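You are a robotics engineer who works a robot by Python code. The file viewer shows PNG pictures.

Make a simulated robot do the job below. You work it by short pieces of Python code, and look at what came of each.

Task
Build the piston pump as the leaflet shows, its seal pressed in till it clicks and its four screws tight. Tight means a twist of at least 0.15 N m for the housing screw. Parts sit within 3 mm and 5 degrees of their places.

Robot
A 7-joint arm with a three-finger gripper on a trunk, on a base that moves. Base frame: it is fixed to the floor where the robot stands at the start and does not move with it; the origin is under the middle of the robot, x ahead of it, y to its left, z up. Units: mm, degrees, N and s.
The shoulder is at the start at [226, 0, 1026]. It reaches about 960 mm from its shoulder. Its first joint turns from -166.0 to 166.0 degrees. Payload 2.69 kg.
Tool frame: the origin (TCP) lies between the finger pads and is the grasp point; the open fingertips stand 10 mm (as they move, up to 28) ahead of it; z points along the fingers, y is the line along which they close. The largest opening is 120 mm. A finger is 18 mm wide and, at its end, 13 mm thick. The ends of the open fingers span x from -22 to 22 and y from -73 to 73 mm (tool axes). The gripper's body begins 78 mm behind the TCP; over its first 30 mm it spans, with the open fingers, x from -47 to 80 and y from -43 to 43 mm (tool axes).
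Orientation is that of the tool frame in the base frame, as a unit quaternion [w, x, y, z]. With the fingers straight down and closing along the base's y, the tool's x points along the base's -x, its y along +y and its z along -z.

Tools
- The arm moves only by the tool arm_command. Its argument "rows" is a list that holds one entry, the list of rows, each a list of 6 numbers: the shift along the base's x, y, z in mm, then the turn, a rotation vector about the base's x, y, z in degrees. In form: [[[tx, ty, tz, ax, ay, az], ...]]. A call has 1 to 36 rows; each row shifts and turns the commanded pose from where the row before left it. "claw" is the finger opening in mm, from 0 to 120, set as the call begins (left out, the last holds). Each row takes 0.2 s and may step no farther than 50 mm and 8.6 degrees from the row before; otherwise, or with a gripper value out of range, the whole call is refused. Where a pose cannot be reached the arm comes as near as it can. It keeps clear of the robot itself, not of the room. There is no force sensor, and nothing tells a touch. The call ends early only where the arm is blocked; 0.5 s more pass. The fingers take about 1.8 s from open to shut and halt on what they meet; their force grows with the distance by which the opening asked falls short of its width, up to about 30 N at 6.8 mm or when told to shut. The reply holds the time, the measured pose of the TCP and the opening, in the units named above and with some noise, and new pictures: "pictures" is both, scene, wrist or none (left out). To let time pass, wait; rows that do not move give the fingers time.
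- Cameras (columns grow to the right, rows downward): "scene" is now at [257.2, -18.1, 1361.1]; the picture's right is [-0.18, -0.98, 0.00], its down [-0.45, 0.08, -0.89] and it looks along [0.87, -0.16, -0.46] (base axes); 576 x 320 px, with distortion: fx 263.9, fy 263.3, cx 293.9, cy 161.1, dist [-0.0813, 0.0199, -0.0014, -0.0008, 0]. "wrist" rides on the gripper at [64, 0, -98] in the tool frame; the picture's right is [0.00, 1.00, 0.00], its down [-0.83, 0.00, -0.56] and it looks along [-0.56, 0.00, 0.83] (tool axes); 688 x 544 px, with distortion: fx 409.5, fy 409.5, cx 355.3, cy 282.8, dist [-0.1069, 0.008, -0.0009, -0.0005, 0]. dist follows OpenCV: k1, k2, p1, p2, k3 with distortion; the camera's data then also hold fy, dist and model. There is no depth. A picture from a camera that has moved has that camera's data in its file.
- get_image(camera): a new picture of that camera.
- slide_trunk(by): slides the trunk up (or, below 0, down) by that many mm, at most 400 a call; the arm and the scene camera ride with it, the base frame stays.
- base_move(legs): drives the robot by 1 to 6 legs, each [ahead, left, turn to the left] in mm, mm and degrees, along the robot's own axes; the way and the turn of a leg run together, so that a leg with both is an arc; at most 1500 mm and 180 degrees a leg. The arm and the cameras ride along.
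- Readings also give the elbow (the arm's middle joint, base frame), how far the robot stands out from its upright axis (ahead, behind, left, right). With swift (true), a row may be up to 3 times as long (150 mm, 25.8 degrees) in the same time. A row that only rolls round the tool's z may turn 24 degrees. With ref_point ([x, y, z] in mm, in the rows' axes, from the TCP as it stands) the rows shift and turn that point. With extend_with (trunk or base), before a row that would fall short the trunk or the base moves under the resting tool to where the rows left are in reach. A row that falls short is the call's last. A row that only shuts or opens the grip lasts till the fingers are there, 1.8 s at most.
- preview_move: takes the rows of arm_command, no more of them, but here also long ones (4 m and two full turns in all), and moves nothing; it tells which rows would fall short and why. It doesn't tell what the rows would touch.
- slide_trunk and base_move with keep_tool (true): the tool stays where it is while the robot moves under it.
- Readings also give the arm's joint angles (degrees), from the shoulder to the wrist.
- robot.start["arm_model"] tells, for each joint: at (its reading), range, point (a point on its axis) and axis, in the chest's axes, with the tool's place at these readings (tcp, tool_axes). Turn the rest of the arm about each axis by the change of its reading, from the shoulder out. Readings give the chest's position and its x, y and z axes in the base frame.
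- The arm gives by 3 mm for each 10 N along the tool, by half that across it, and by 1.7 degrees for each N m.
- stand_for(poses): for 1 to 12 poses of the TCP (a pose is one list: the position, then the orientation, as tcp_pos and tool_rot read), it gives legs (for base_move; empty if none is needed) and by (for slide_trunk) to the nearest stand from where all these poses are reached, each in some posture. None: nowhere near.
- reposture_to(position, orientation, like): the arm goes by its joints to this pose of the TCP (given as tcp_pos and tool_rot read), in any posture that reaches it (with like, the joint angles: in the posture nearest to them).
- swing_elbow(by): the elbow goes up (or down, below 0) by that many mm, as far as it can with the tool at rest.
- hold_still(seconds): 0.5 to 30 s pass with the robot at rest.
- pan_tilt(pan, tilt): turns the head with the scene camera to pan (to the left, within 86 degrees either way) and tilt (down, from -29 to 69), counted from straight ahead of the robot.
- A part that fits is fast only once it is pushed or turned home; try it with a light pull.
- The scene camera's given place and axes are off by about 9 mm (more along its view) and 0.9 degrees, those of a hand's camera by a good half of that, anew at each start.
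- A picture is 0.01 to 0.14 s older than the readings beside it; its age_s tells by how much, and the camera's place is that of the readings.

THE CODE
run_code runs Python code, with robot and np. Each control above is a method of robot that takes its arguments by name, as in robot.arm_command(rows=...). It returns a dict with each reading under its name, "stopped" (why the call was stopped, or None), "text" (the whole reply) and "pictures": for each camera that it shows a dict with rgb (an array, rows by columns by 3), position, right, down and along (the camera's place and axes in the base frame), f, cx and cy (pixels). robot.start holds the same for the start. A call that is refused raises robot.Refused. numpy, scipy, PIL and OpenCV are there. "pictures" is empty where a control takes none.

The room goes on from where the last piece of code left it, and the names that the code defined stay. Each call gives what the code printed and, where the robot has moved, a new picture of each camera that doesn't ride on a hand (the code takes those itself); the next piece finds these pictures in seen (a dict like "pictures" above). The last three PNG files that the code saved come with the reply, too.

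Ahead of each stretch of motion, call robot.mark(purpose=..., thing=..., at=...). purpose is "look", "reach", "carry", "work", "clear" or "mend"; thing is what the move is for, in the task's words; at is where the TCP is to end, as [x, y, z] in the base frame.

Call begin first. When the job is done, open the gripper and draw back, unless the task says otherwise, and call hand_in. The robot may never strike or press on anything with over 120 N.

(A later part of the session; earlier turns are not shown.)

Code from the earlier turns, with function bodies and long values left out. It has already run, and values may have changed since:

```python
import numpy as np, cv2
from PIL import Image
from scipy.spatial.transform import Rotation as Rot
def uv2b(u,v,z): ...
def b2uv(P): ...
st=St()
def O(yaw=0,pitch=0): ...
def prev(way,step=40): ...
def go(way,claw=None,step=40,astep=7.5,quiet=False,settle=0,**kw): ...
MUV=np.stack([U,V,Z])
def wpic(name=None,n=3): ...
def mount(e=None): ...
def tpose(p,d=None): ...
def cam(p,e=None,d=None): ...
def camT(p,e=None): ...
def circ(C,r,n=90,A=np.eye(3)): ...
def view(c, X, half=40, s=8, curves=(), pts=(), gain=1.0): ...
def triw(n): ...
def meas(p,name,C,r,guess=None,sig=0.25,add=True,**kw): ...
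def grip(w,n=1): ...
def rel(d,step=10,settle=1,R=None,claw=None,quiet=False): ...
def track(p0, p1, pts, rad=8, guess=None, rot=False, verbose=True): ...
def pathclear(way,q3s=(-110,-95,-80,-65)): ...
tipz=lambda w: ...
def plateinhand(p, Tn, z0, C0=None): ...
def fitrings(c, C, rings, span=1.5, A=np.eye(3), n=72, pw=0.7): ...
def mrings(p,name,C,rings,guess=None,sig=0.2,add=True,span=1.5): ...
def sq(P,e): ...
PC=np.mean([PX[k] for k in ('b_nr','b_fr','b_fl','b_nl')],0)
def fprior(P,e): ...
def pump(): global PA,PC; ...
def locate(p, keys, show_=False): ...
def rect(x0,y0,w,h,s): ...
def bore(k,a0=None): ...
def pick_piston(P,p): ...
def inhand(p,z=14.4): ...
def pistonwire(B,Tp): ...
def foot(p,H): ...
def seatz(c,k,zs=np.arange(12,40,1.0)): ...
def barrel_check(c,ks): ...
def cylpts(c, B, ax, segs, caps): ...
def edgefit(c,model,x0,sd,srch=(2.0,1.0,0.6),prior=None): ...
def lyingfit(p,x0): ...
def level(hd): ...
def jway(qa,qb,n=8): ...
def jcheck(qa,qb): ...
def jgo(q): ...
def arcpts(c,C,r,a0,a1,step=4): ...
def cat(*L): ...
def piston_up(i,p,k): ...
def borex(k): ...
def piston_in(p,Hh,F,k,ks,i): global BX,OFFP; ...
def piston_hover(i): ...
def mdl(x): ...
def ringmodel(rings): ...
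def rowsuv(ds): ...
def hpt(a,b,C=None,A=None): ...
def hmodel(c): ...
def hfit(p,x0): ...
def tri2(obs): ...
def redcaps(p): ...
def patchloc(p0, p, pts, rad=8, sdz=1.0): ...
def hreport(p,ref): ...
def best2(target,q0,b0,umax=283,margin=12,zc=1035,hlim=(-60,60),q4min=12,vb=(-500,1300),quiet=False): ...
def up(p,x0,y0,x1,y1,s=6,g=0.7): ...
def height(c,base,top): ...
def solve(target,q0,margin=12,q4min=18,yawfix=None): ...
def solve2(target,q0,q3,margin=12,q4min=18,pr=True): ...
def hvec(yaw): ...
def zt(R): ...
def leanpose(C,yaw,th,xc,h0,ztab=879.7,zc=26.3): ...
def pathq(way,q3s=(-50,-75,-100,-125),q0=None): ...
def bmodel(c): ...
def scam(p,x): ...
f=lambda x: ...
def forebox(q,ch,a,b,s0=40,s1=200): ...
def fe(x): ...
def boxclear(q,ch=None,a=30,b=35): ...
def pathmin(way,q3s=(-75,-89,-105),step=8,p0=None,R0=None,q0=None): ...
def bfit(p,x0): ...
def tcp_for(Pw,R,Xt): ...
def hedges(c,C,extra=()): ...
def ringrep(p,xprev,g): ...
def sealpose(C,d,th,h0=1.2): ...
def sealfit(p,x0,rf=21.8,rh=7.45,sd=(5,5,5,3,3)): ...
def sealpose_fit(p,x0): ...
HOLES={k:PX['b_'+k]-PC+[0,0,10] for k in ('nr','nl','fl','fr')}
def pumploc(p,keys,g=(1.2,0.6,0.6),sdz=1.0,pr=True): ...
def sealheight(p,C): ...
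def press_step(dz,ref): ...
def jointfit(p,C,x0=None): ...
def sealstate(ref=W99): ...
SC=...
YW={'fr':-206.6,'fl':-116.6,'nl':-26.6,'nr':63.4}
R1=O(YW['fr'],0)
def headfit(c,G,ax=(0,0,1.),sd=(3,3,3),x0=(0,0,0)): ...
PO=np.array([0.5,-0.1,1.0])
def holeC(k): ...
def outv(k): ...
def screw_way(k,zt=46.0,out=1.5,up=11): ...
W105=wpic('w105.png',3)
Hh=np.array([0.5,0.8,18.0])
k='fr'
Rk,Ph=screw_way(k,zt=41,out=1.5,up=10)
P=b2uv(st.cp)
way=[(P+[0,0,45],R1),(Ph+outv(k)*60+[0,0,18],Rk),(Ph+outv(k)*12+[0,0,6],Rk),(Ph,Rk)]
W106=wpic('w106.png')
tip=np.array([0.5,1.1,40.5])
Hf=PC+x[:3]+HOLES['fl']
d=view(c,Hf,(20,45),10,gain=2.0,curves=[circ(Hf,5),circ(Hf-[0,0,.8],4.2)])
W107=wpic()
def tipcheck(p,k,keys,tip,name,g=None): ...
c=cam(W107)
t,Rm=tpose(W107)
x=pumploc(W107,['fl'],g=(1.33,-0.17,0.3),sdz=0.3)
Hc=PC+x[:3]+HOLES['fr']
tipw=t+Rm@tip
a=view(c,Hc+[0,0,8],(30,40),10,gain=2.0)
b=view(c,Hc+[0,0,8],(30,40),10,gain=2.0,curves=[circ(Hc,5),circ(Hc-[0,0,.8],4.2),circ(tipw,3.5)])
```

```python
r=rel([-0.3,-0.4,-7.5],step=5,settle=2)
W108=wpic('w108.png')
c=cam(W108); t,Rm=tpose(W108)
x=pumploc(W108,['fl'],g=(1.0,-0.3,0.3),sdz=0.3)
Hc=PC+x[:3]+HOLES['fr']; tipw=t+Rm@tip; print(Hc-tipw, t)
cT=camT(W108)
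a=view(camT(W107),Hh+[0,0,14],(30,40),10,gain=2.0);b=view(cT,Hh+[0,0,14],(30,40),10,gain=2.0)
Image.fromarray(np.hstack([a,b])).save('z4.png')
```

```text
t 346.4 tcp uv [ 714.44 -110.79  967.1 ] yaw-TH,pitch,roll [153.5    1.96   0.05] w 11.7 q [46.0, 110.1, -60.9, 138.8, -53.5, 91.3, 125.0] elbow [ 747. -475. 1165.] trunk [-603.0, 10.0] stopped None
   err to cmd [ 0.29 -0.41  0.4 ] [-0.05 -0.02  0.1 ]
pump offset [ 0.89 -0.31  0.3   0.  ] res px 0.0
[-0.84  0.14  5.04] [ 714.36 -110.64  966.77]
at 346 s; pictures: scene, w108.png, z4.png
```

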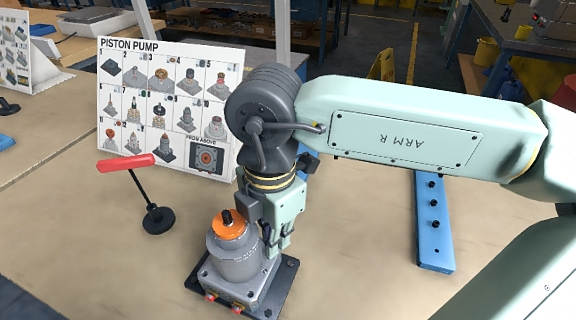

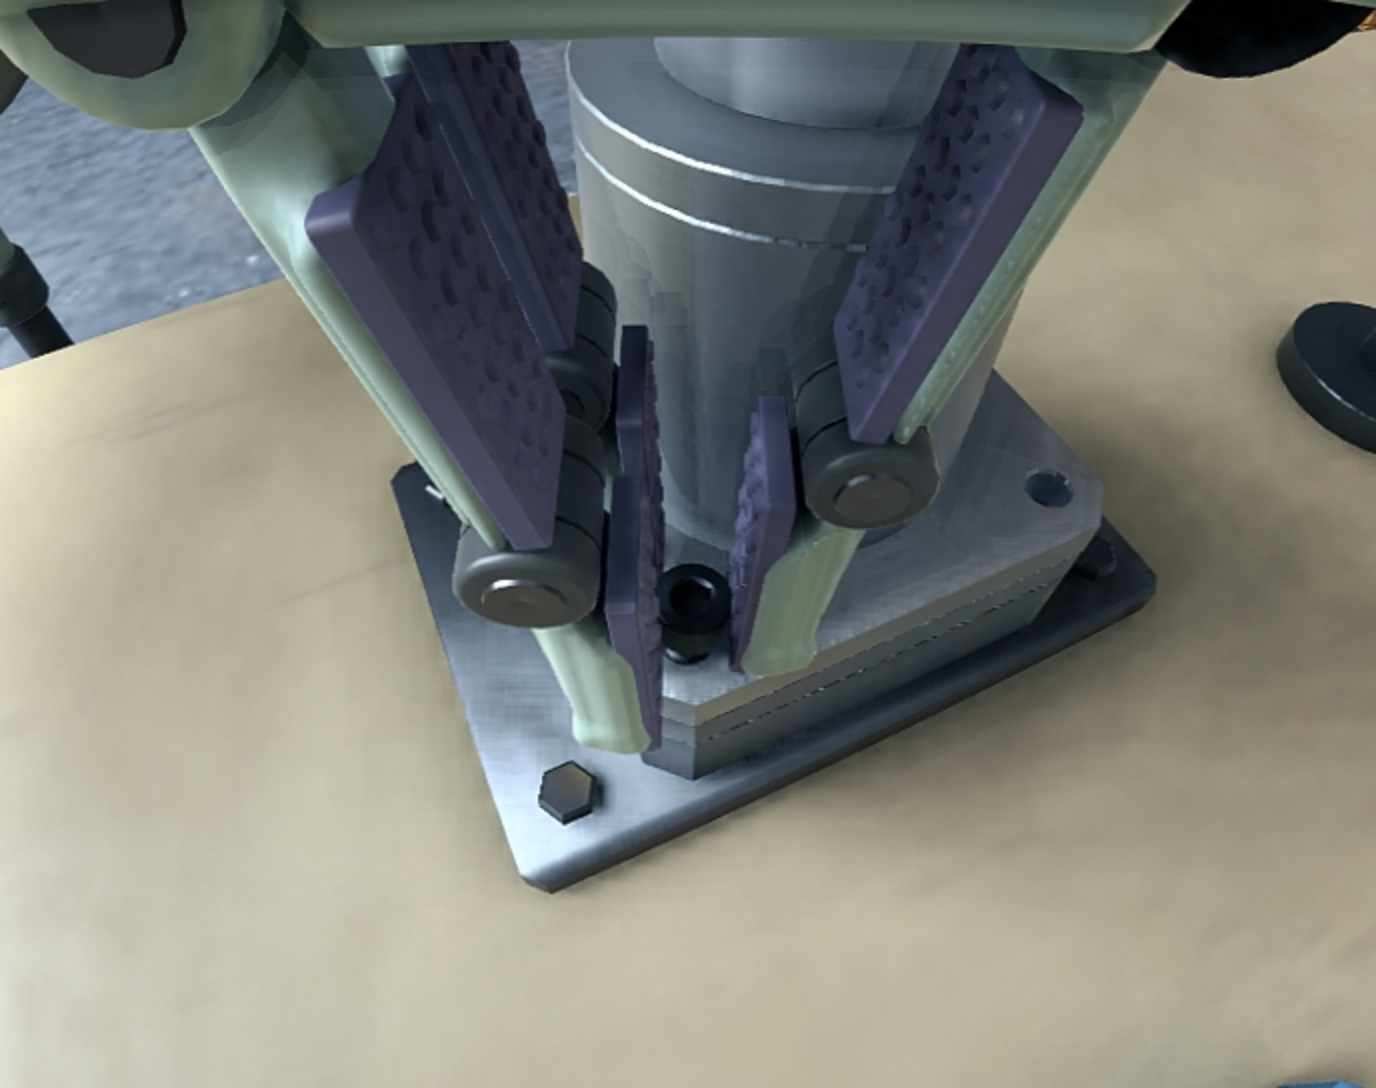

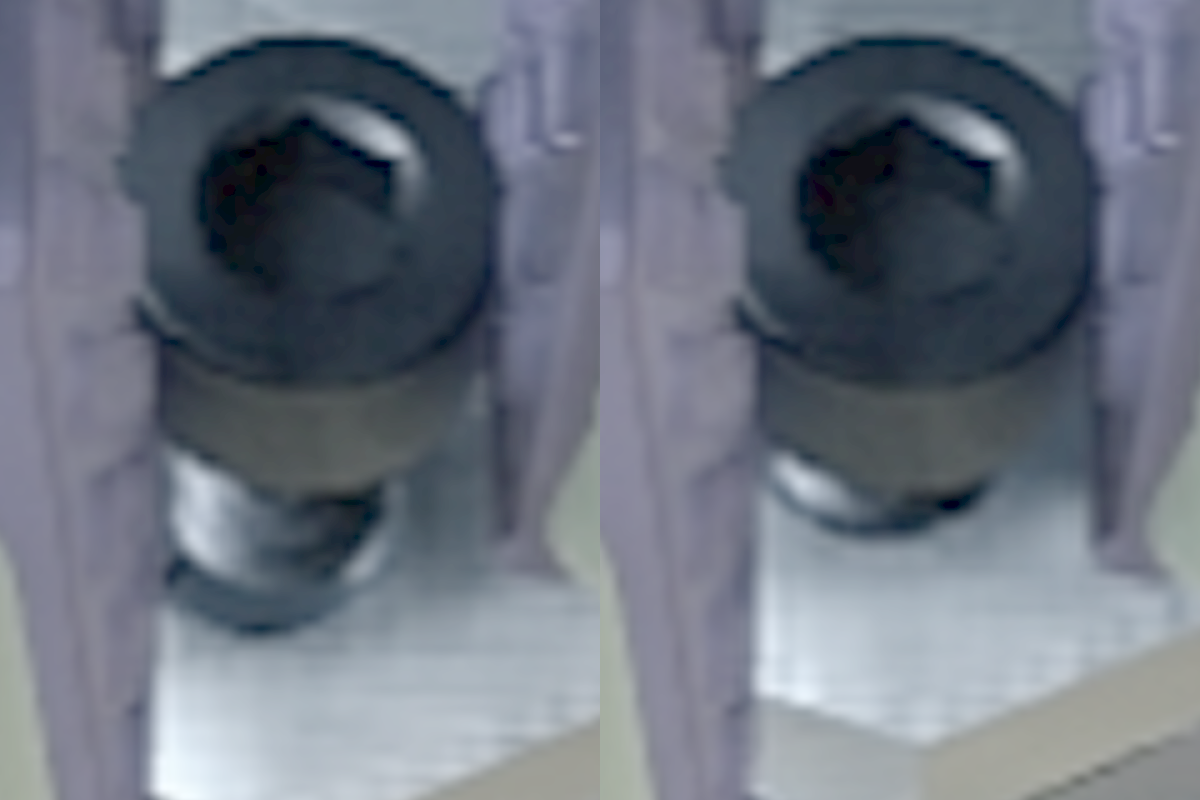

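```python
robot.mark(purpose='clear',thing='housing screw',at=list(map(float,st.cp)))
grip(21,1)
W109=wpic('w109.png')
c=cam(W109)
x=pumploc(W109,['fl'],g=(1.0,-0.3,0.3),sdz=0.3)
Hc=PC+x[:3]+HOLES['fr']
a=view(c,Hc+[0,0,8],(30,40),10,gain=2.0)
b=view(c,Hc+[0,0,8],(30,40),10,gain=2.0,curves=[circ(Hc+[0,0,8],6.5),circ(Hc+[0,0,12],6.5),circ(Hc,6.5)])
Image.fromarray(np.hstack([a,b])).save('z5.png')
```

```text
grip 21.0 t 347.2 err [ 0.16 -0.58  0.4 ]
pump offset [ 0.84 -0.26  0.3   0.  ] res px 0.0
at 347 s; pictures: scene, w109.png, z5.png
```

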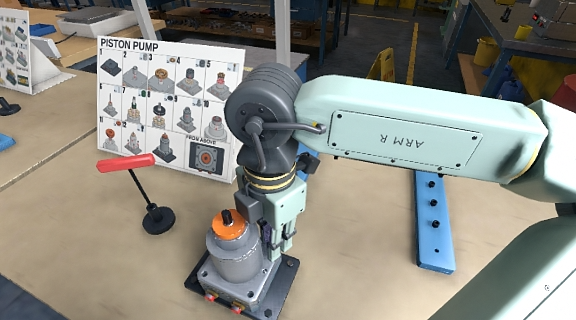

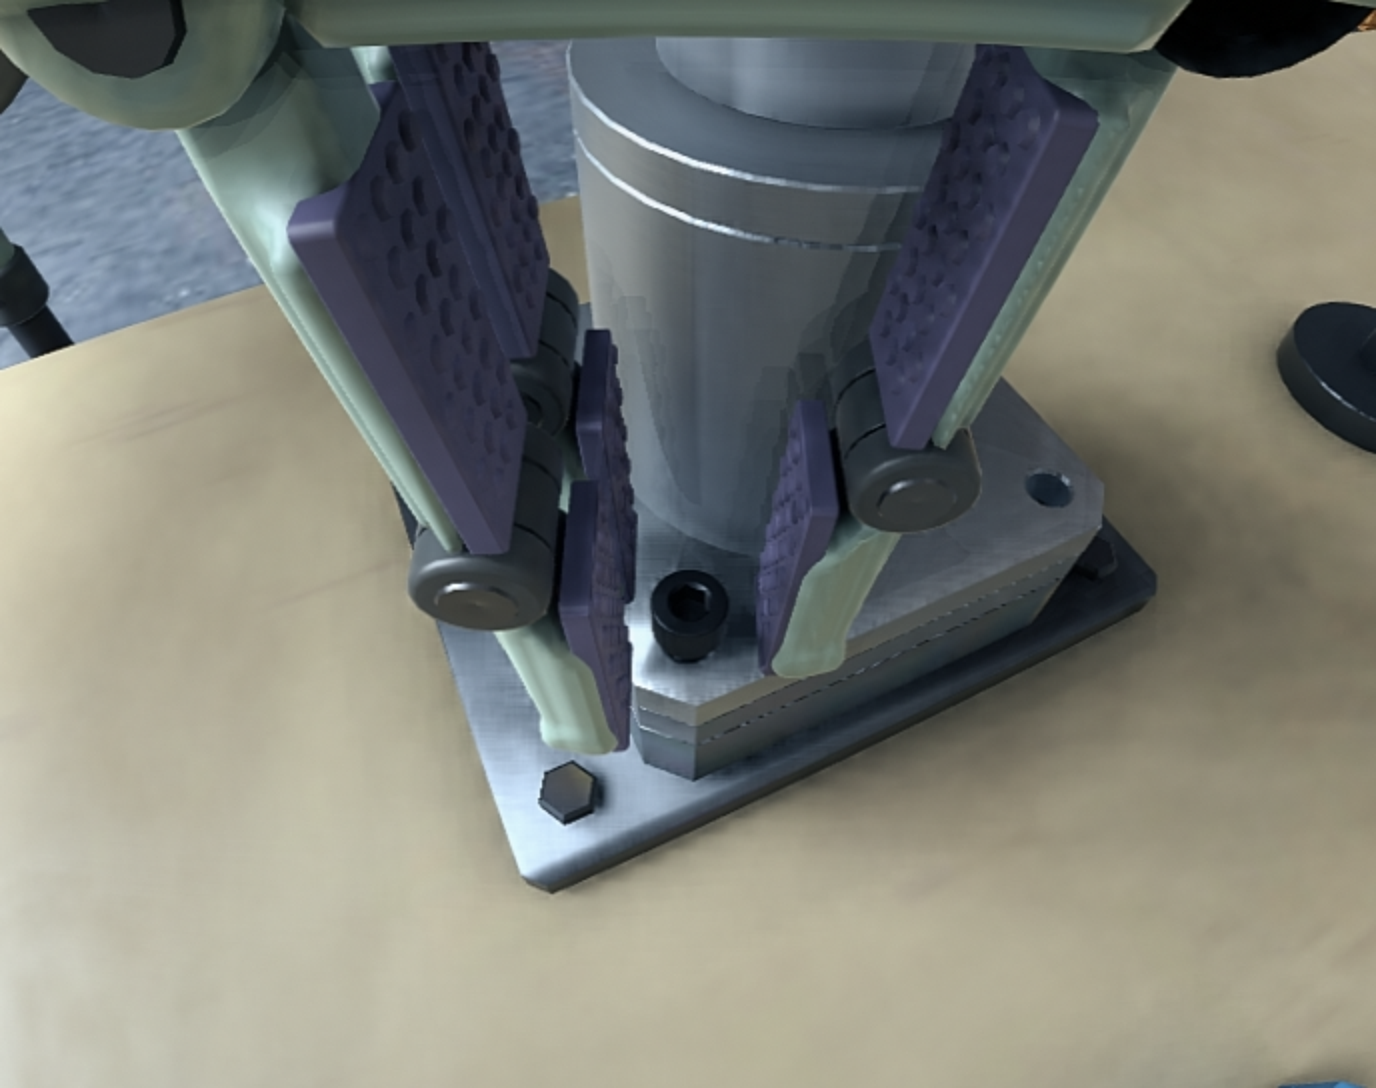

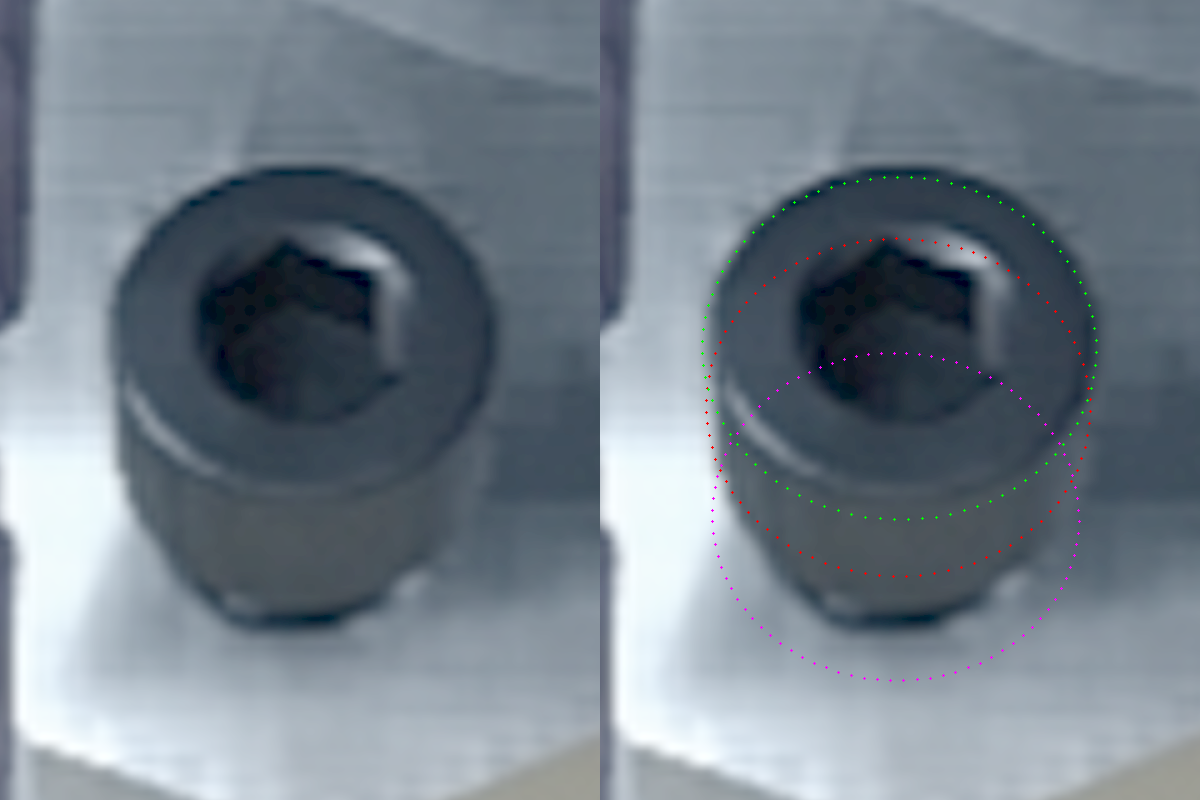

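```python
def headfit2(c,Hc,z0=13,free_r=True):
    def m(x):
        G=Hc+np.array([x[0],x[1],x[2]]); r=x[3]; h=x[4]; ax=np.array([0,0,1.])
        P,N=cylpts(c,G-ax*h,ax,[],[(h-0.4,r-0.05,-1),(0.3,r-0.05,1)])
        P2,N2=cylpts(c,G-ax*7.5,ax,[(1,7,r)],[])
        return np.r_[P,P2],np.r_[N,N2]
    x,q=edgefit(c,m,[0,0,z0,6.4,8],[0.2,0.2,5,0.3 if free_r else 0.01,0.5 if free_r else 0.01],srch=(1.2,0.7,0.5,0.4)); return x,q,m(x)[0]
xx,q,Pm=headfit2(c,Hc); print(xx,q)
b=view(c,Hc+[0,0,8],(30,40),10,gain=2.0,curves=[Pm])
Image.fromarray(b).save('z6.png')
print(SC)
```

```text
[ 0.04  0.1  13.56  6.28 10.19] 0.07867992061268653
{1: array([ 829.5, -390.5,  904.7]), 2: array([ 884.5, -387.5,  904.7]), 3: array([ 940.3, -384.3,  904.7]), 4: array([ 995.5, -381. ,  904.7])}
at 347 s; pictures: z6.png
```

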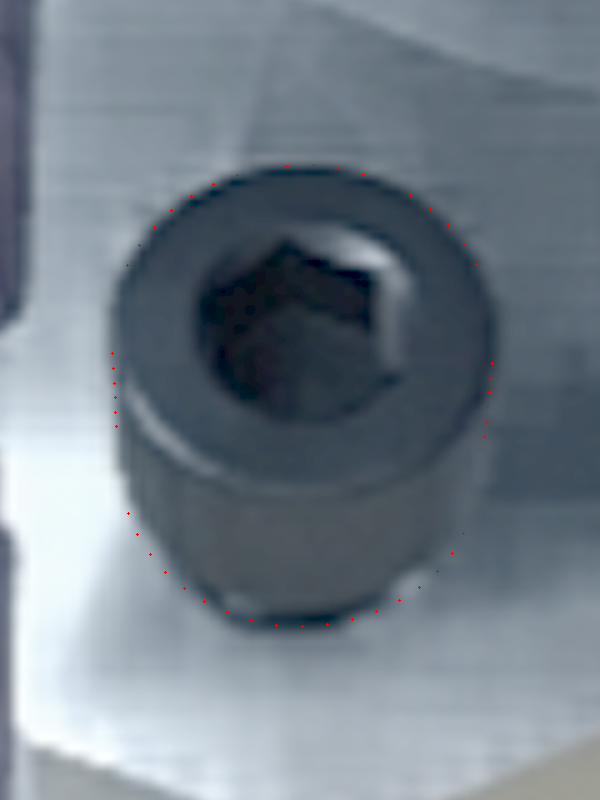

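```python
R2=O(YW['fl'],0); G2=np.array([882.2,-385.8,907.8])
P2=tcp_for(G2,R2,[0.3,0.8,47]); P=b2uv(st.cp)
way=[(P+[0,0,14]+outv('fr')*2,st.cR),(P+[0,0,30]+outv('fr')*35,st.cR),(P2+[-15,25,25],R2),(P2,R2)]
prev(way)
robot.mark(purpose='reach',thing='housing screw',at=list(map(float,uv2b(*(P2-[0,0,27])))))
r=go(way,claw=27,settle=2)
W110=wpic('w110.png')
c=cam(W110); t,Rm=tpose(W110)
G,q,Pm=headfit(c,G2,sd=(3,3,0.7)); print(G,q,'in tool',Rm.T@(G-t))
Image.fromarray(view(c,G,(30,40),10,gain=2.0,curves=[Pm])).save('z7.png')
```

```text
16 every row is in reach
t 351.0 tcp uv [ 881.83 -387.55  955.  ] yaw-TH,pitch,roll [-116.66    0.23    0.11] w 26.8 q [79.7, 105.0, -73.3, 116.1, -69.2, 97.9, -23.6] elbow [ 586. -586. 1128.] trunk [-603.0, 10.0] stopped None
   err to cmd [ 0.48 -1.84  0.2 ] [-0.25 -0.05 -0.06]
[ 882.15 -385.59  907.95] 0.15952831110966517 in tool [ 1.59 -0.25 47.07]
at 351 s; pictures: scene, w110.png, z7.png
```

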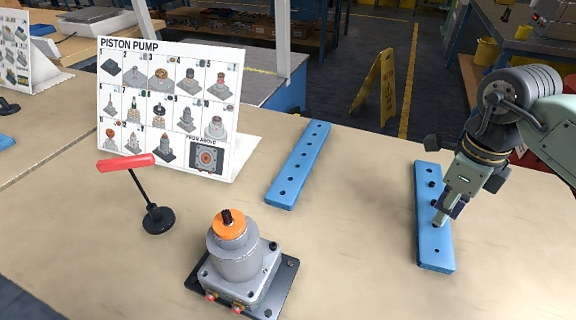

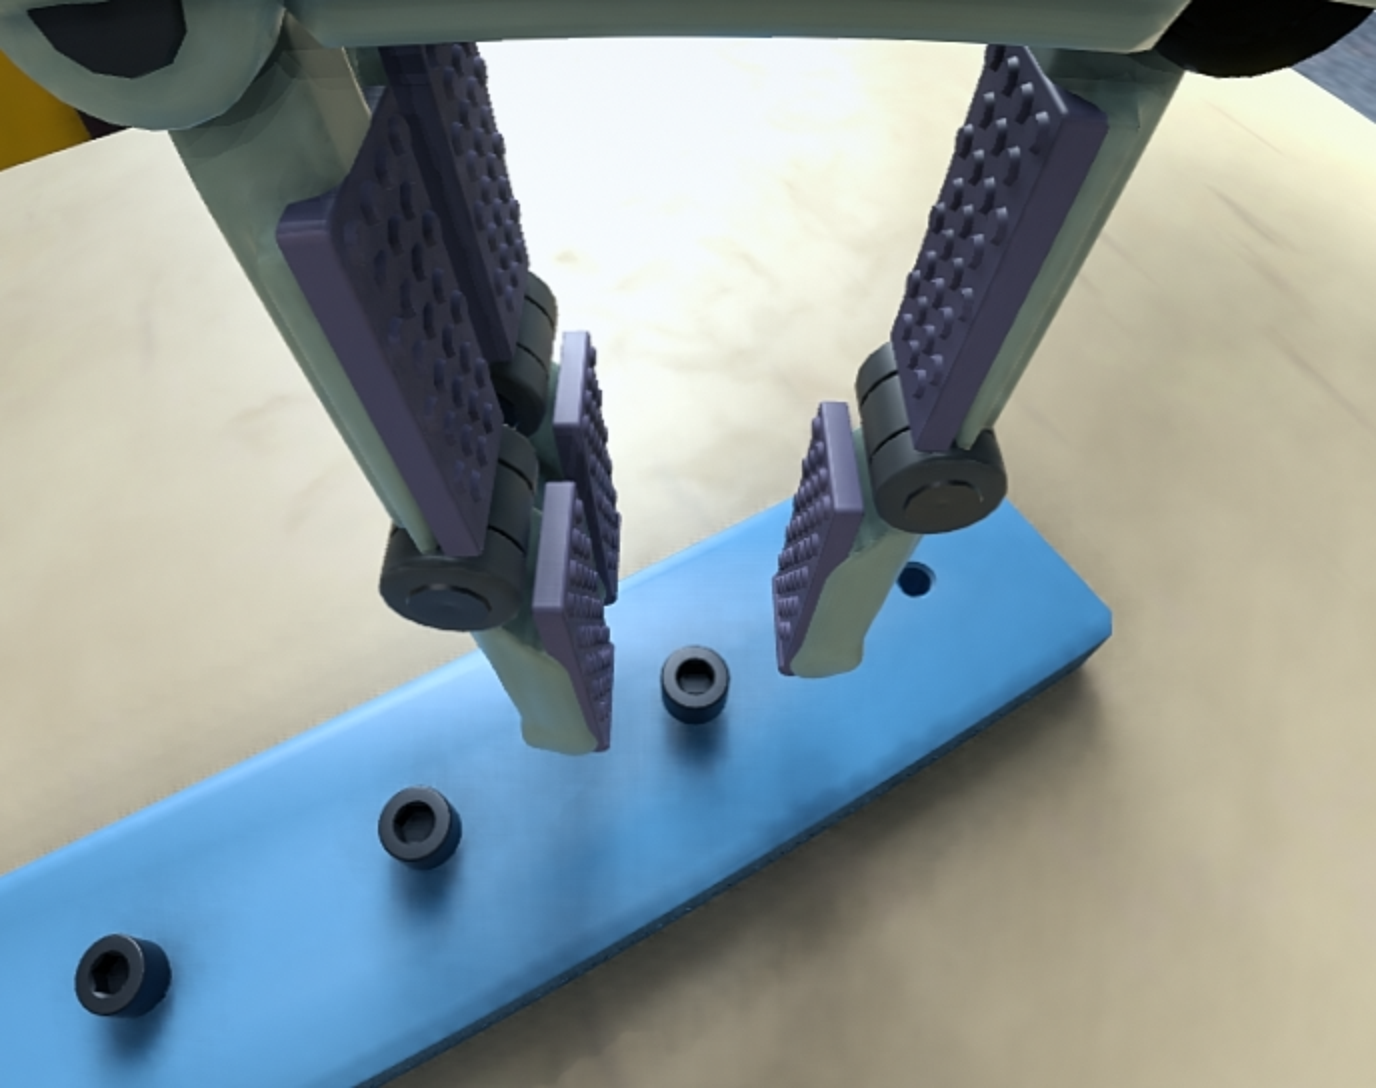

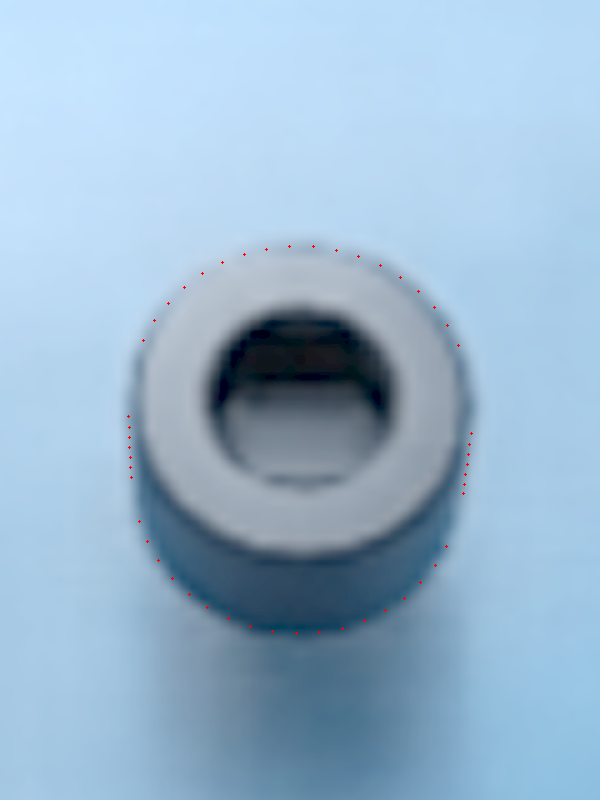

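```python
for nm,g in (('sc3',(940,-384,907.9)),('sc4',(995.5,-381,907.9))):
    Gx,q,_=headfit(c,np.array(g),sd=(3,3,0.5)); print(nm,Gx,q); globals()['G_'+nm]=Gx
def togo(p,G,Xt):
    t,Rm=tpose(p); Rc=MUV@p['cR']
    return G-(t+Rm@np.array(Xt))
Gt=Rm.T@(G-t)
d=G-(t+Rm@np.array([0.3,0.8,Gt[2]])); d[2]=928.3-b2uv(st.cp)[2]
# the arm lags 1.8 mm in v; part of that comes back on the way down
d[1]-=0.5
print(d)
r=rel(d,step=14,settle=1)
W111=wpic(); c=cam(W111); t,Rm=tpose(W111)
G,q,Pm=headfit(c,G,sd=(3,3,0.7)); print(G,q,'in tool',Rm.T@(G-t))
Image.fromarray(view(c,G,(60,50),8,gain=2.0,curves=[Pm])).save('z8.png')
```

```text
sc3 [ 939.68 -385.14  908.11] 0.15812524981568749
sc4 [ 994.11 -379.27  908.68] 0.11513467840969932
[ -0.36   1.12 -26.5 ]
t 351.8 tcp uv [ 882.02 -384.84  926.4 ] yaw-TH,pitch,roll [-116.66    0.3     0.21] w 26.8 q [79.7, 103.3, -76.1, 118.2, -72.0, 95.8, -22.7] elbow [ 588. -590. 1113.] trunk [-603.0, 10.0] stopped None
   err to cmd [ 1.03 -0.25 -1.9 ] [-0.34 -0.11 -0.06]
[ 881.84 -385.26  908.38] 0.2059623209970085 in tool [-0.11  0.76 19.09]
at 352 s; pictures: scene, z8.png
```

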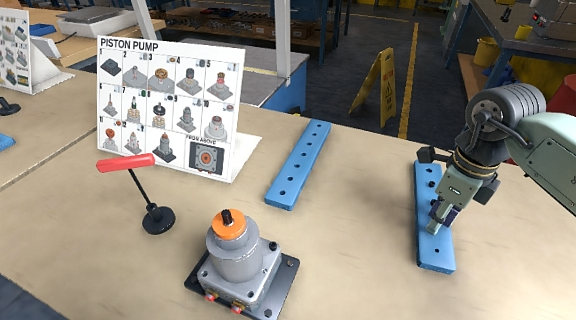

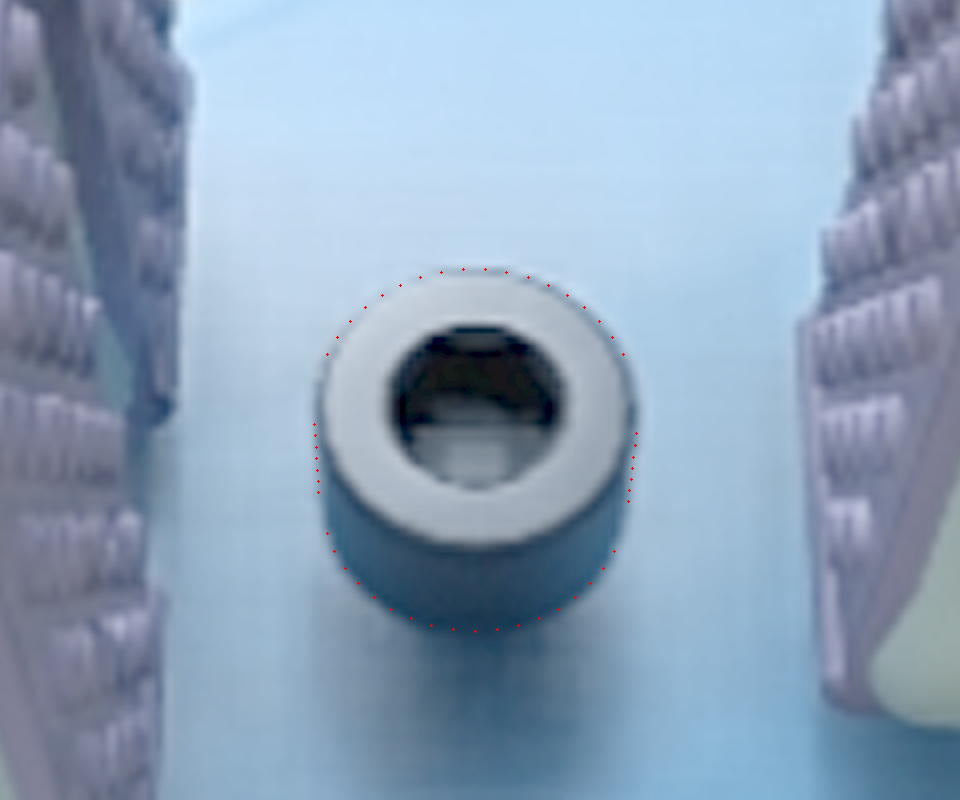

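```python
grip(8.3,1)
k='fl'; Rk,Ph=screw_way(k,zt=41,out=1.0,up=10)
robot.mark(purpose='carry',thing='housing screw',at=list(map(float,uv2b(*Ph))))
r=rel([0,0,22],step=8)
W112=wpic()
def inhand(p,name):
    cT=camT(p); ax=np.array([0,0,-1.])
    G,q,Pm=headfit(cT,np.array([0.5,0.8,18.5]),ax=ax,sd=(2,1,2))
    def m(x): return cylpts(cT,np.array([x[0],x[1],G[2]+22.3]),ax,[(1,2.5,3.9)],[(0.4,3.7,1)])
    x,q2=edgefit(cT,m,[G[0],G[1]+0.3],[1.5,1.5],srch=(0.8,0.5,0.4))
    print('head',G,q,'tip',x,q2)
    a=view(cT,Hh+[0,0,14],(30,40),10,gain=2.0); b=view(cT,Hh+[0,0,14],(30,40),10,gain=2.0,curves=[Pm,m(x)[0]]); a0=view(camT(W105),Hh+[0,0,14],(30,40),10,gain=2.0)
    Image.fromarray(np.hstack([a0,a,b])).save(name); return G,np.r_[x,G[2]+22.3]
print('ref'); inhand(W105,'z9.png')
Gh,tip=inhand(W112,'z9.png')
```

```text
grip 11.4 t 353.0 err [ 1.01 -0.35 -1.8 ]
t 354.3 tcp uv [ 881.62 -385.89  950.1 ] yaw-TH,pitch,roll [-116.66    0.3     0.21] w 11.4 q [79.5, 104.8, -73.8, 116.7, -69.7, 97.4, -23.1] elbow [ 590. -585. 1124.] trunk [-603.0, 10.0] stopped None
   err to cmd [ 0.64 -1.3  -0.2 ] [-0.34 -0.11 -0.06]
ref
head [-0.12  0.85 19.09] 0.11409334565795032 tip [0.2  1.57] 0.13044219967257906
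head [ 0.7   0.91 17.94] 0.22239703794145482 tip [0.73 0.78] 0.0627954556660145
at 354 s; pictures: scene, z9.png
```

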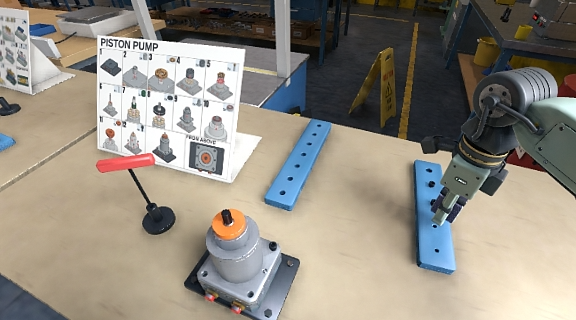

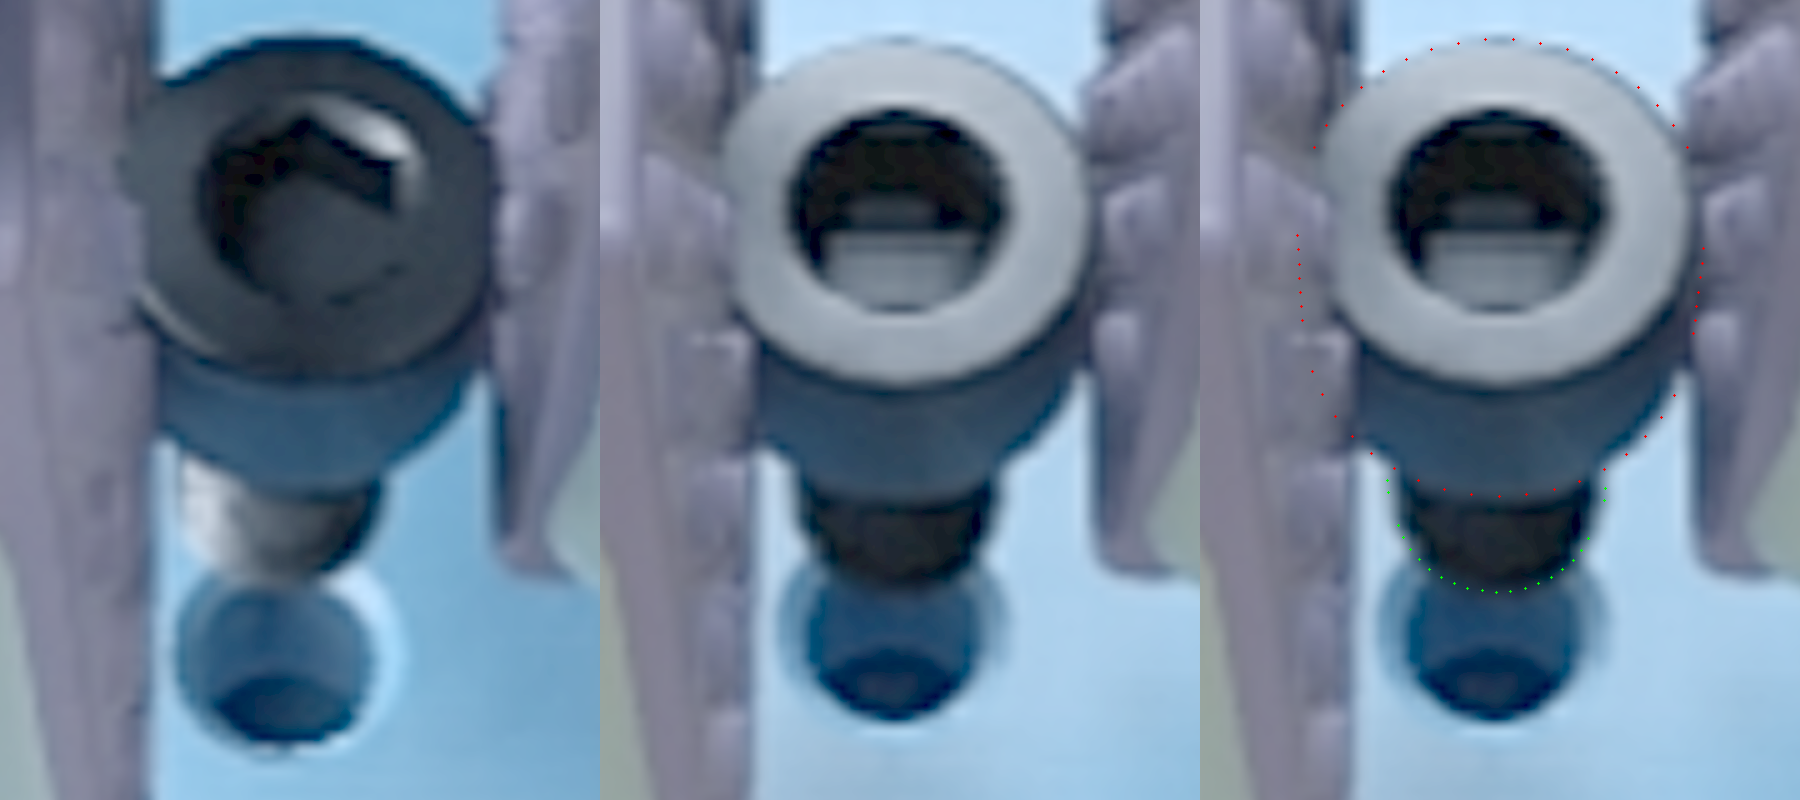

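```python
tip=np.array([0.45,0.8,40.8])
def screw_way(k,tip,out=0.5,up=5):
    R=O(YW[k],2); Ph=tcp_for(holeC(k)+outv(k)*out+[0,0,up],R,tip); return R,Ph
Rk,Ph=screw_way('fl',tip); P=b2uv(st.cp)
way=[(P+[-10,25,40],R2),(Ph+outv(k)*55+[15,-50,24],Rk),(Ph+outv(k)*30+[0,0,16],Rk),(Ph+outv(k)*6+[0,0,7],Rk),(Ph,Rk)]
prev(way); print(Ph)
robot.mark(purpose='carry',thing='housing screw',at=list(map(float,uv2b(*(Ph-[0,0,10])))))
r=go(way,settle=2)
W113=wpic('w113.png')
c=cam(W113); t,Rm=tpose(W113)
x=pumploc(W113,['nl'],g=(0.9,-0.3,0.4),sdz=0.3)
Hc=PC+x[:3]+HOLES['fl']; tipw=t+Rm@tip; print(Hc-tipw, t)
a=view(c,Hc+[0,0,8],(30,40),10,gain=2.0)
b=view(c,Hc+[0,0,8],(30,40),10,gain=2.0,curves=[circ(Hc,5),circ(Hc-[0,0,.8],4.2),circ(tipw,3.7)])
Image.fromarray(np.hstack([a,b])).save('z10.png')
```

```text
13 every row is in reach
[714.11 -27.47 977.8 ]
t 357.4 tcp uv [713.56 -28.07 976.9 ] yaw-TH,pitch,roll [-116.66    2.27    0.16] w 11.2 q [24.5, 109.9, -65.6, 129.2, -57.8, 96.5, 46.9] elbow [ 808. -367. 1163.] trunk [-603.0, 10.0] stopped None
   err to cmd [-0.55 -0.6  -0.9 ] [-0.3  -0.08 -0.06]
pump offset [ 1.01 -0.19  0.4  -0.  ] res px 0.0
[ 0.84  0.29 -4.6 ] [713.39 -28.04 976.8 ]
at 357 s; pictures: scene, w113.png, z10.png
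```

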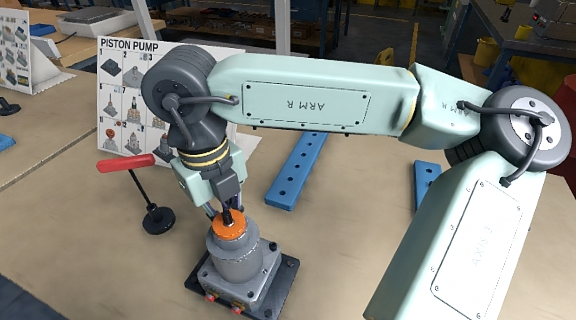

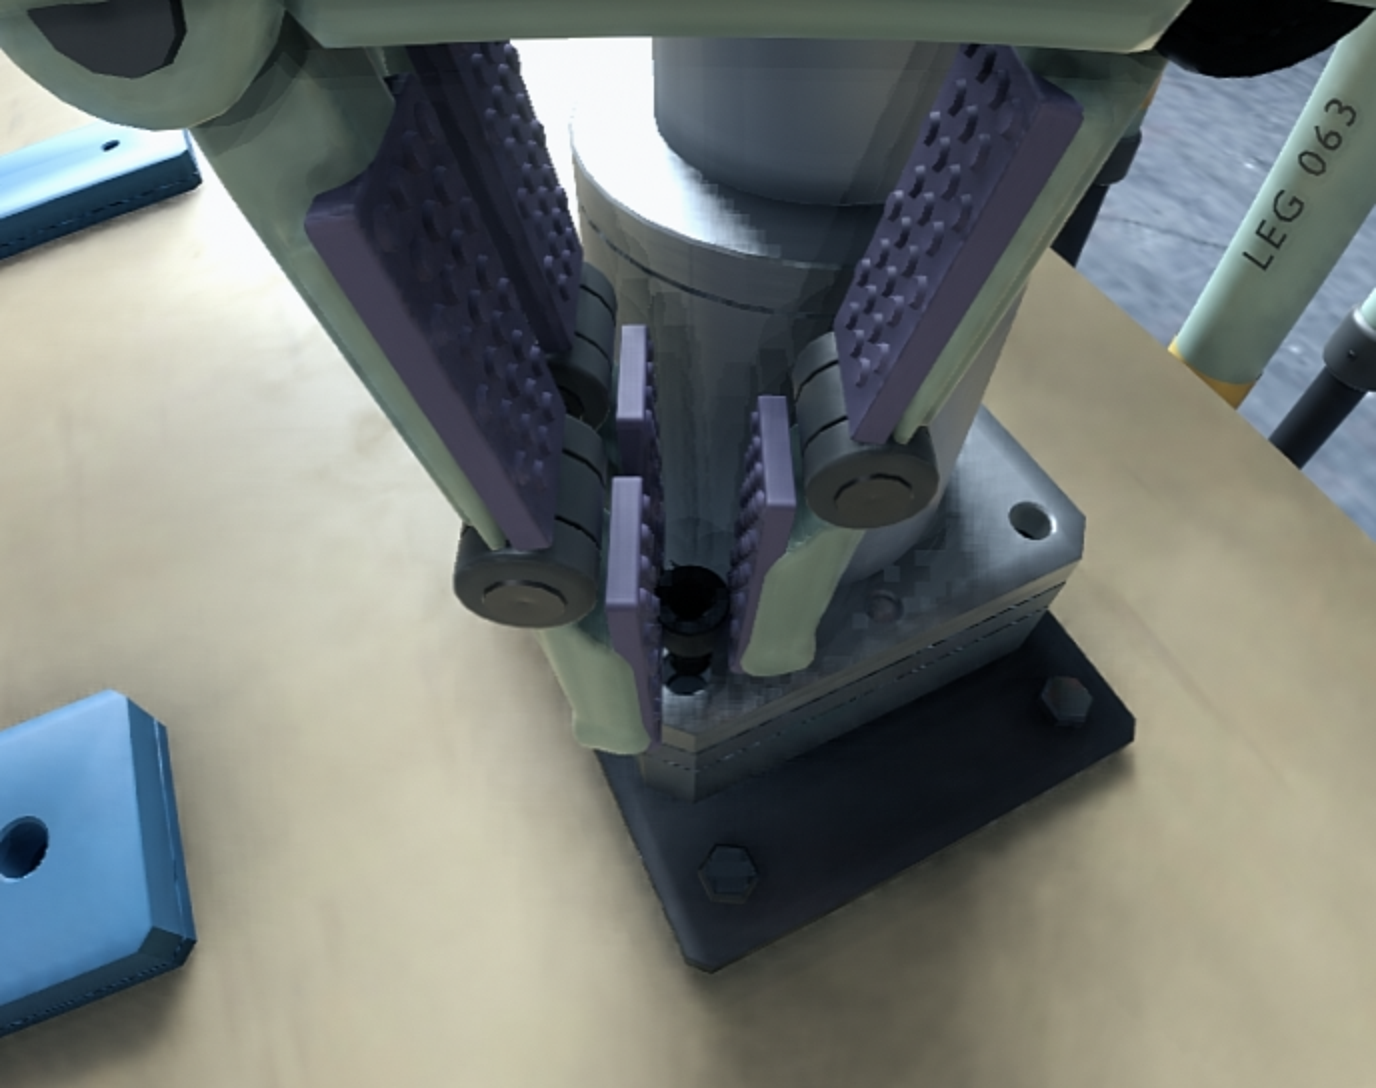

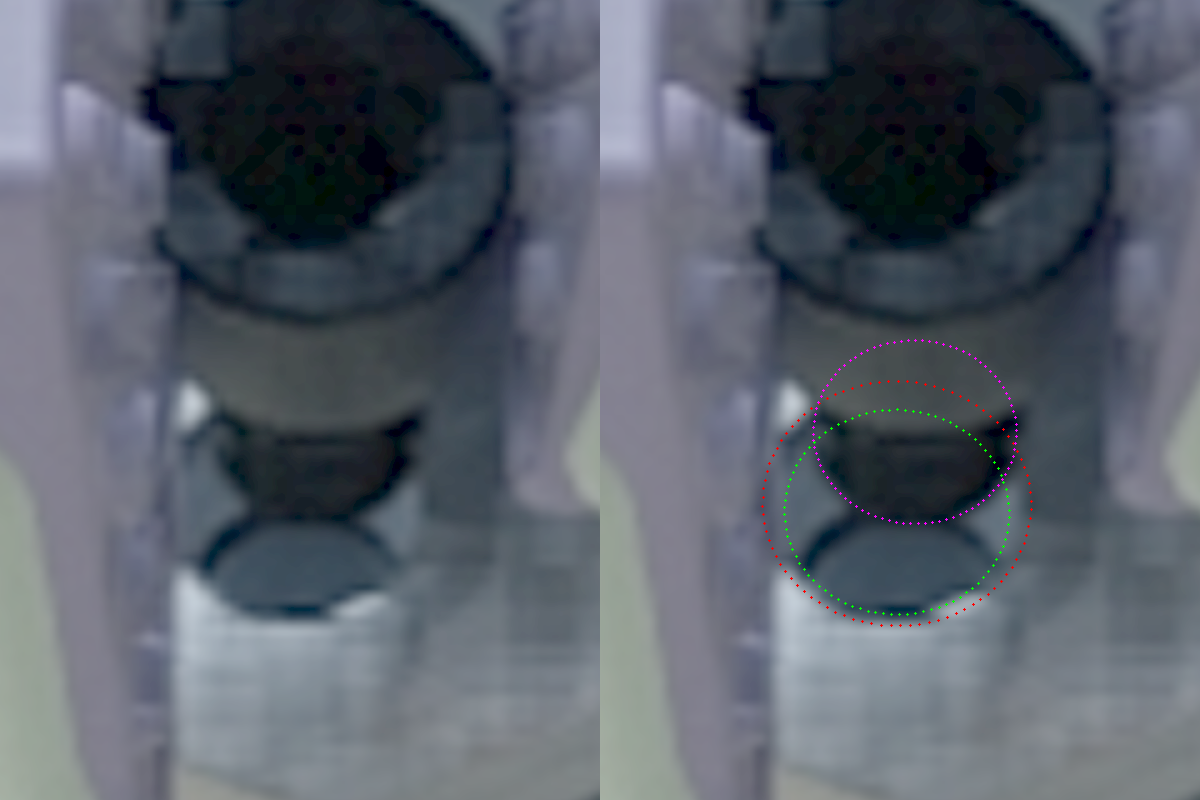

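```python
P=b2uv(st.cp)
r=go([(P+[0.65,0.15,-2.5],st.cR),(P+[0.65,0.15,-10.3],st.cR)],step=5,settle=2)
W114=wpic()
c=cam(W114); t,Rm=tpose(W114)
x=pumploc(W114,['nl'],g=(1.0,-0.2,0.4),sdz=0.3)
Hc=PC+x[:3]+HOLES['fl']; tipw=t+Rm@tip; print(Hc-tipw, t)
a=view(camT(W113),Hh+[0,0,14],(30,40),10,gain=2.0);b=view(camT(W114),Hh+[0,0,14],(30,40),10,gain=2.0)
Image.fromarray(np.hstack([a,b])).save('z11.png')
```

```text
t 358.7 tcp uv [714.74 -28.29 966.7 ] yaw-TH,pitch,roll [-116.66    2.2     0.07] w 11.2 q [24.6, 109.3, -66.9, 130.0, -59.0, 95.7, 46.9] elbow [ 812. -368. 1160.] trunk [-603.0, 10.0] stopped None
   err to cmd [-0.02 -0.97 -0.8 ] [-0.21 -0.01 -0.06]
pump offset [ 0.71 -0.14  0.41  0.  ] res px 0.0
[-0.31  0.64  4.99] [714.26 -28.39 967.21]
at 359 s; pictures: scene, z11.png
```

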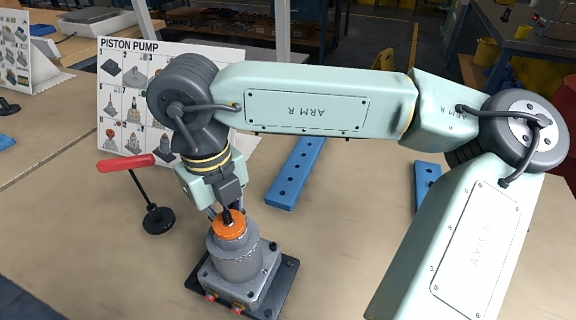

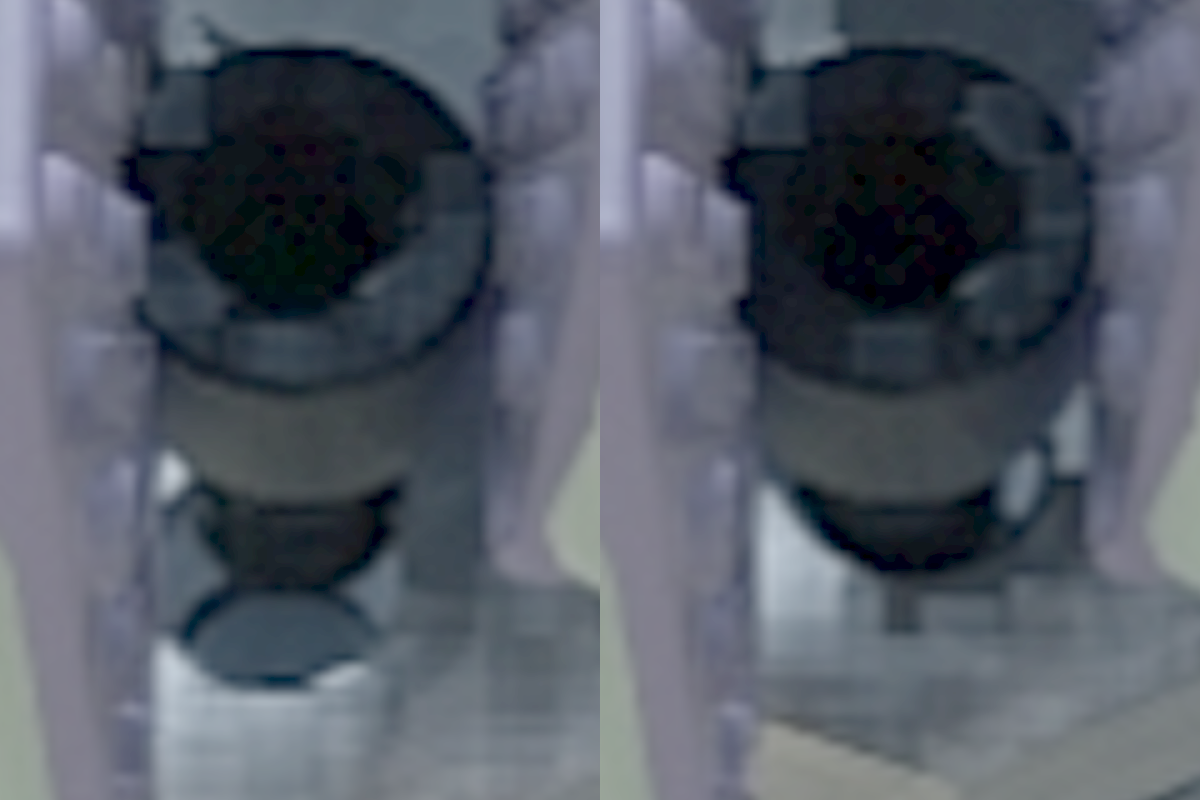

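```python
robot.mark(purpose='clear',thing='housing screw',at=list(map(float,st.cp)))
grip(21,1)
W115=wpic()
c=cam(W115)
x=pumploc(W115,['nl'],g=(1.0,-0.3,0.3),sdz=0.3)
Hc=PC+x[:3]+HOLES['fl']
xx,q,Pm=headfit2(c,Hc,free_r=False); print(xx,q)
a=view(c,Hc+[0,0,8],(30,40),10,gain=2.0)
b=view(c,Hc+[0,0,8],(30,40),10,gain=2.0,curves=[Pm])
Image.fromarray(np.hstack([a,b])).save('z12.png')
```

```text
grip 20.7 t 359.5 err [-0.02 -0.97 -0.8 ]
pump offset [ 0.64 -0.19  0.31  0.  ] res px 0.0
[-0.02  0.49 13.44  6.4   8.  ] 0.17130704006636482
at 360 s; pictures: scene, z12.png
```

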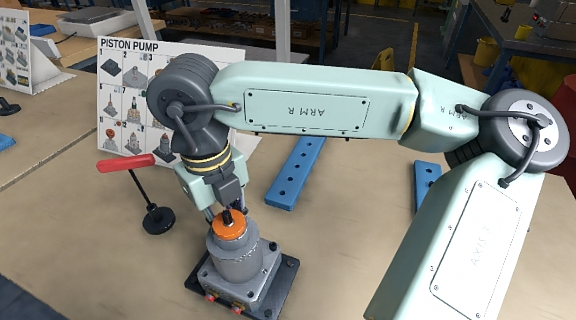

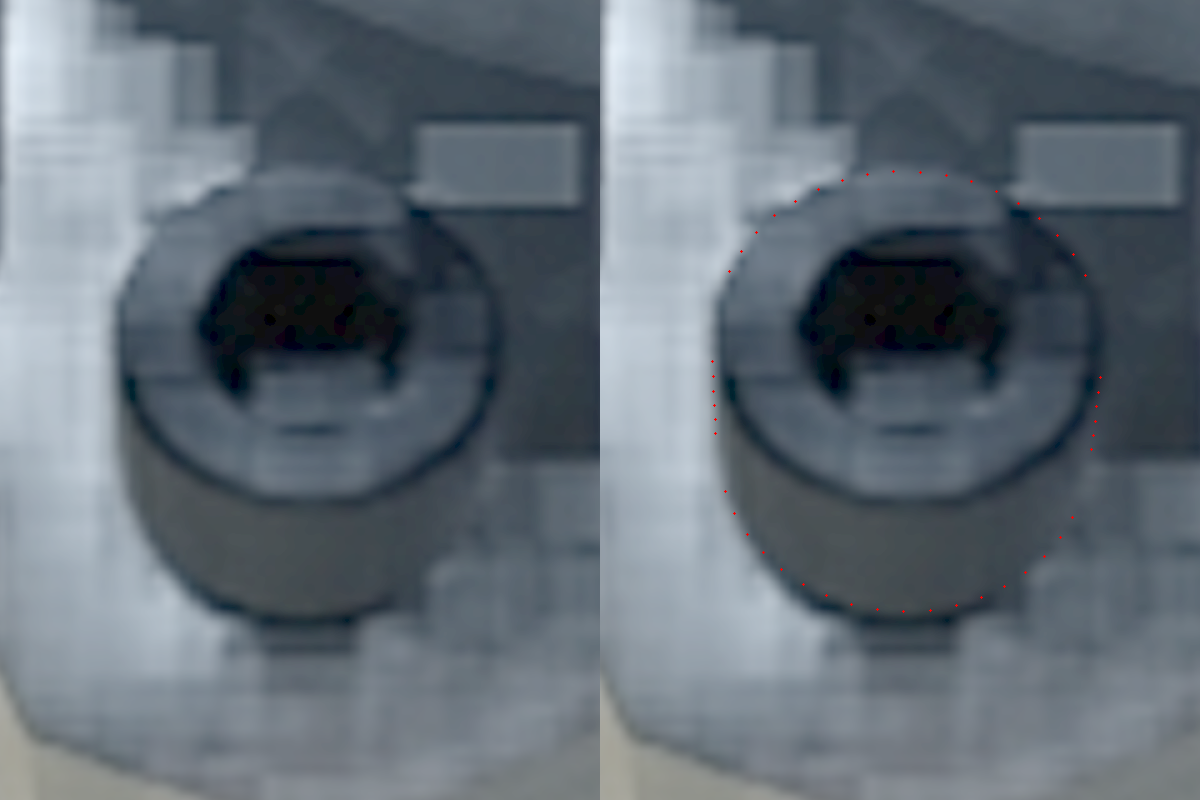

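```python
R3=O(YW['nl'],0); G3=np.array([939.7,-385.1,908.0])
P3=tcp_for(G3,R3,[0.3,0.8,47]); P=b2uv(st.cp)
way=[(P+[0,0,14]+outv('fl')*2,st.cR),(P+[35,8,30],st.cR),(P+[90,-50,35],O(-100,0)),(P3+[-15,25,25],R3),(P3,R3)]
prev(way)
robot.mark(purpose='reach',thing='housing screw',at=list(map(float,uv2b(*(P3-[0,0,27])))))
r=go(way,claw=27,settle=2)
W116=wpic('w116.png')
c=cam(W116); t,Rm=tpose(W116)
G,q,Pm=headfit(c,G3,sd=(3,3,0.7)); print(G,q,'in tool',Rm.T@(G-t))
Image.fromarray(view(c,G,(30,40),10,gain=2.0,curves=[Pm])).save('z13.png')
```

```text
16 every row is in reach
t 363.2 tcp uv [ 938.22 -386.62  954.9 ] yaw-TH,pitch,roll [-26.61  -0.03   0.23] w 26.7 q [71.0, 102.9, -75.1, 105.6, -73.3, 100.2, -115.9] elbow [ 637. -572. 1111.] trunk [-603.0, 10.0] stopped None
   err to cmd [-1.39 -0.67 -0.1 ] [ 0.23 -0.03 -0.01]
[ 940.98 -384.98  907.8 ] 0.27547632636880426 in tool [-1.25  2.58 47.01]
at 363 s; pictures: scene, w116.png, z13.png
```

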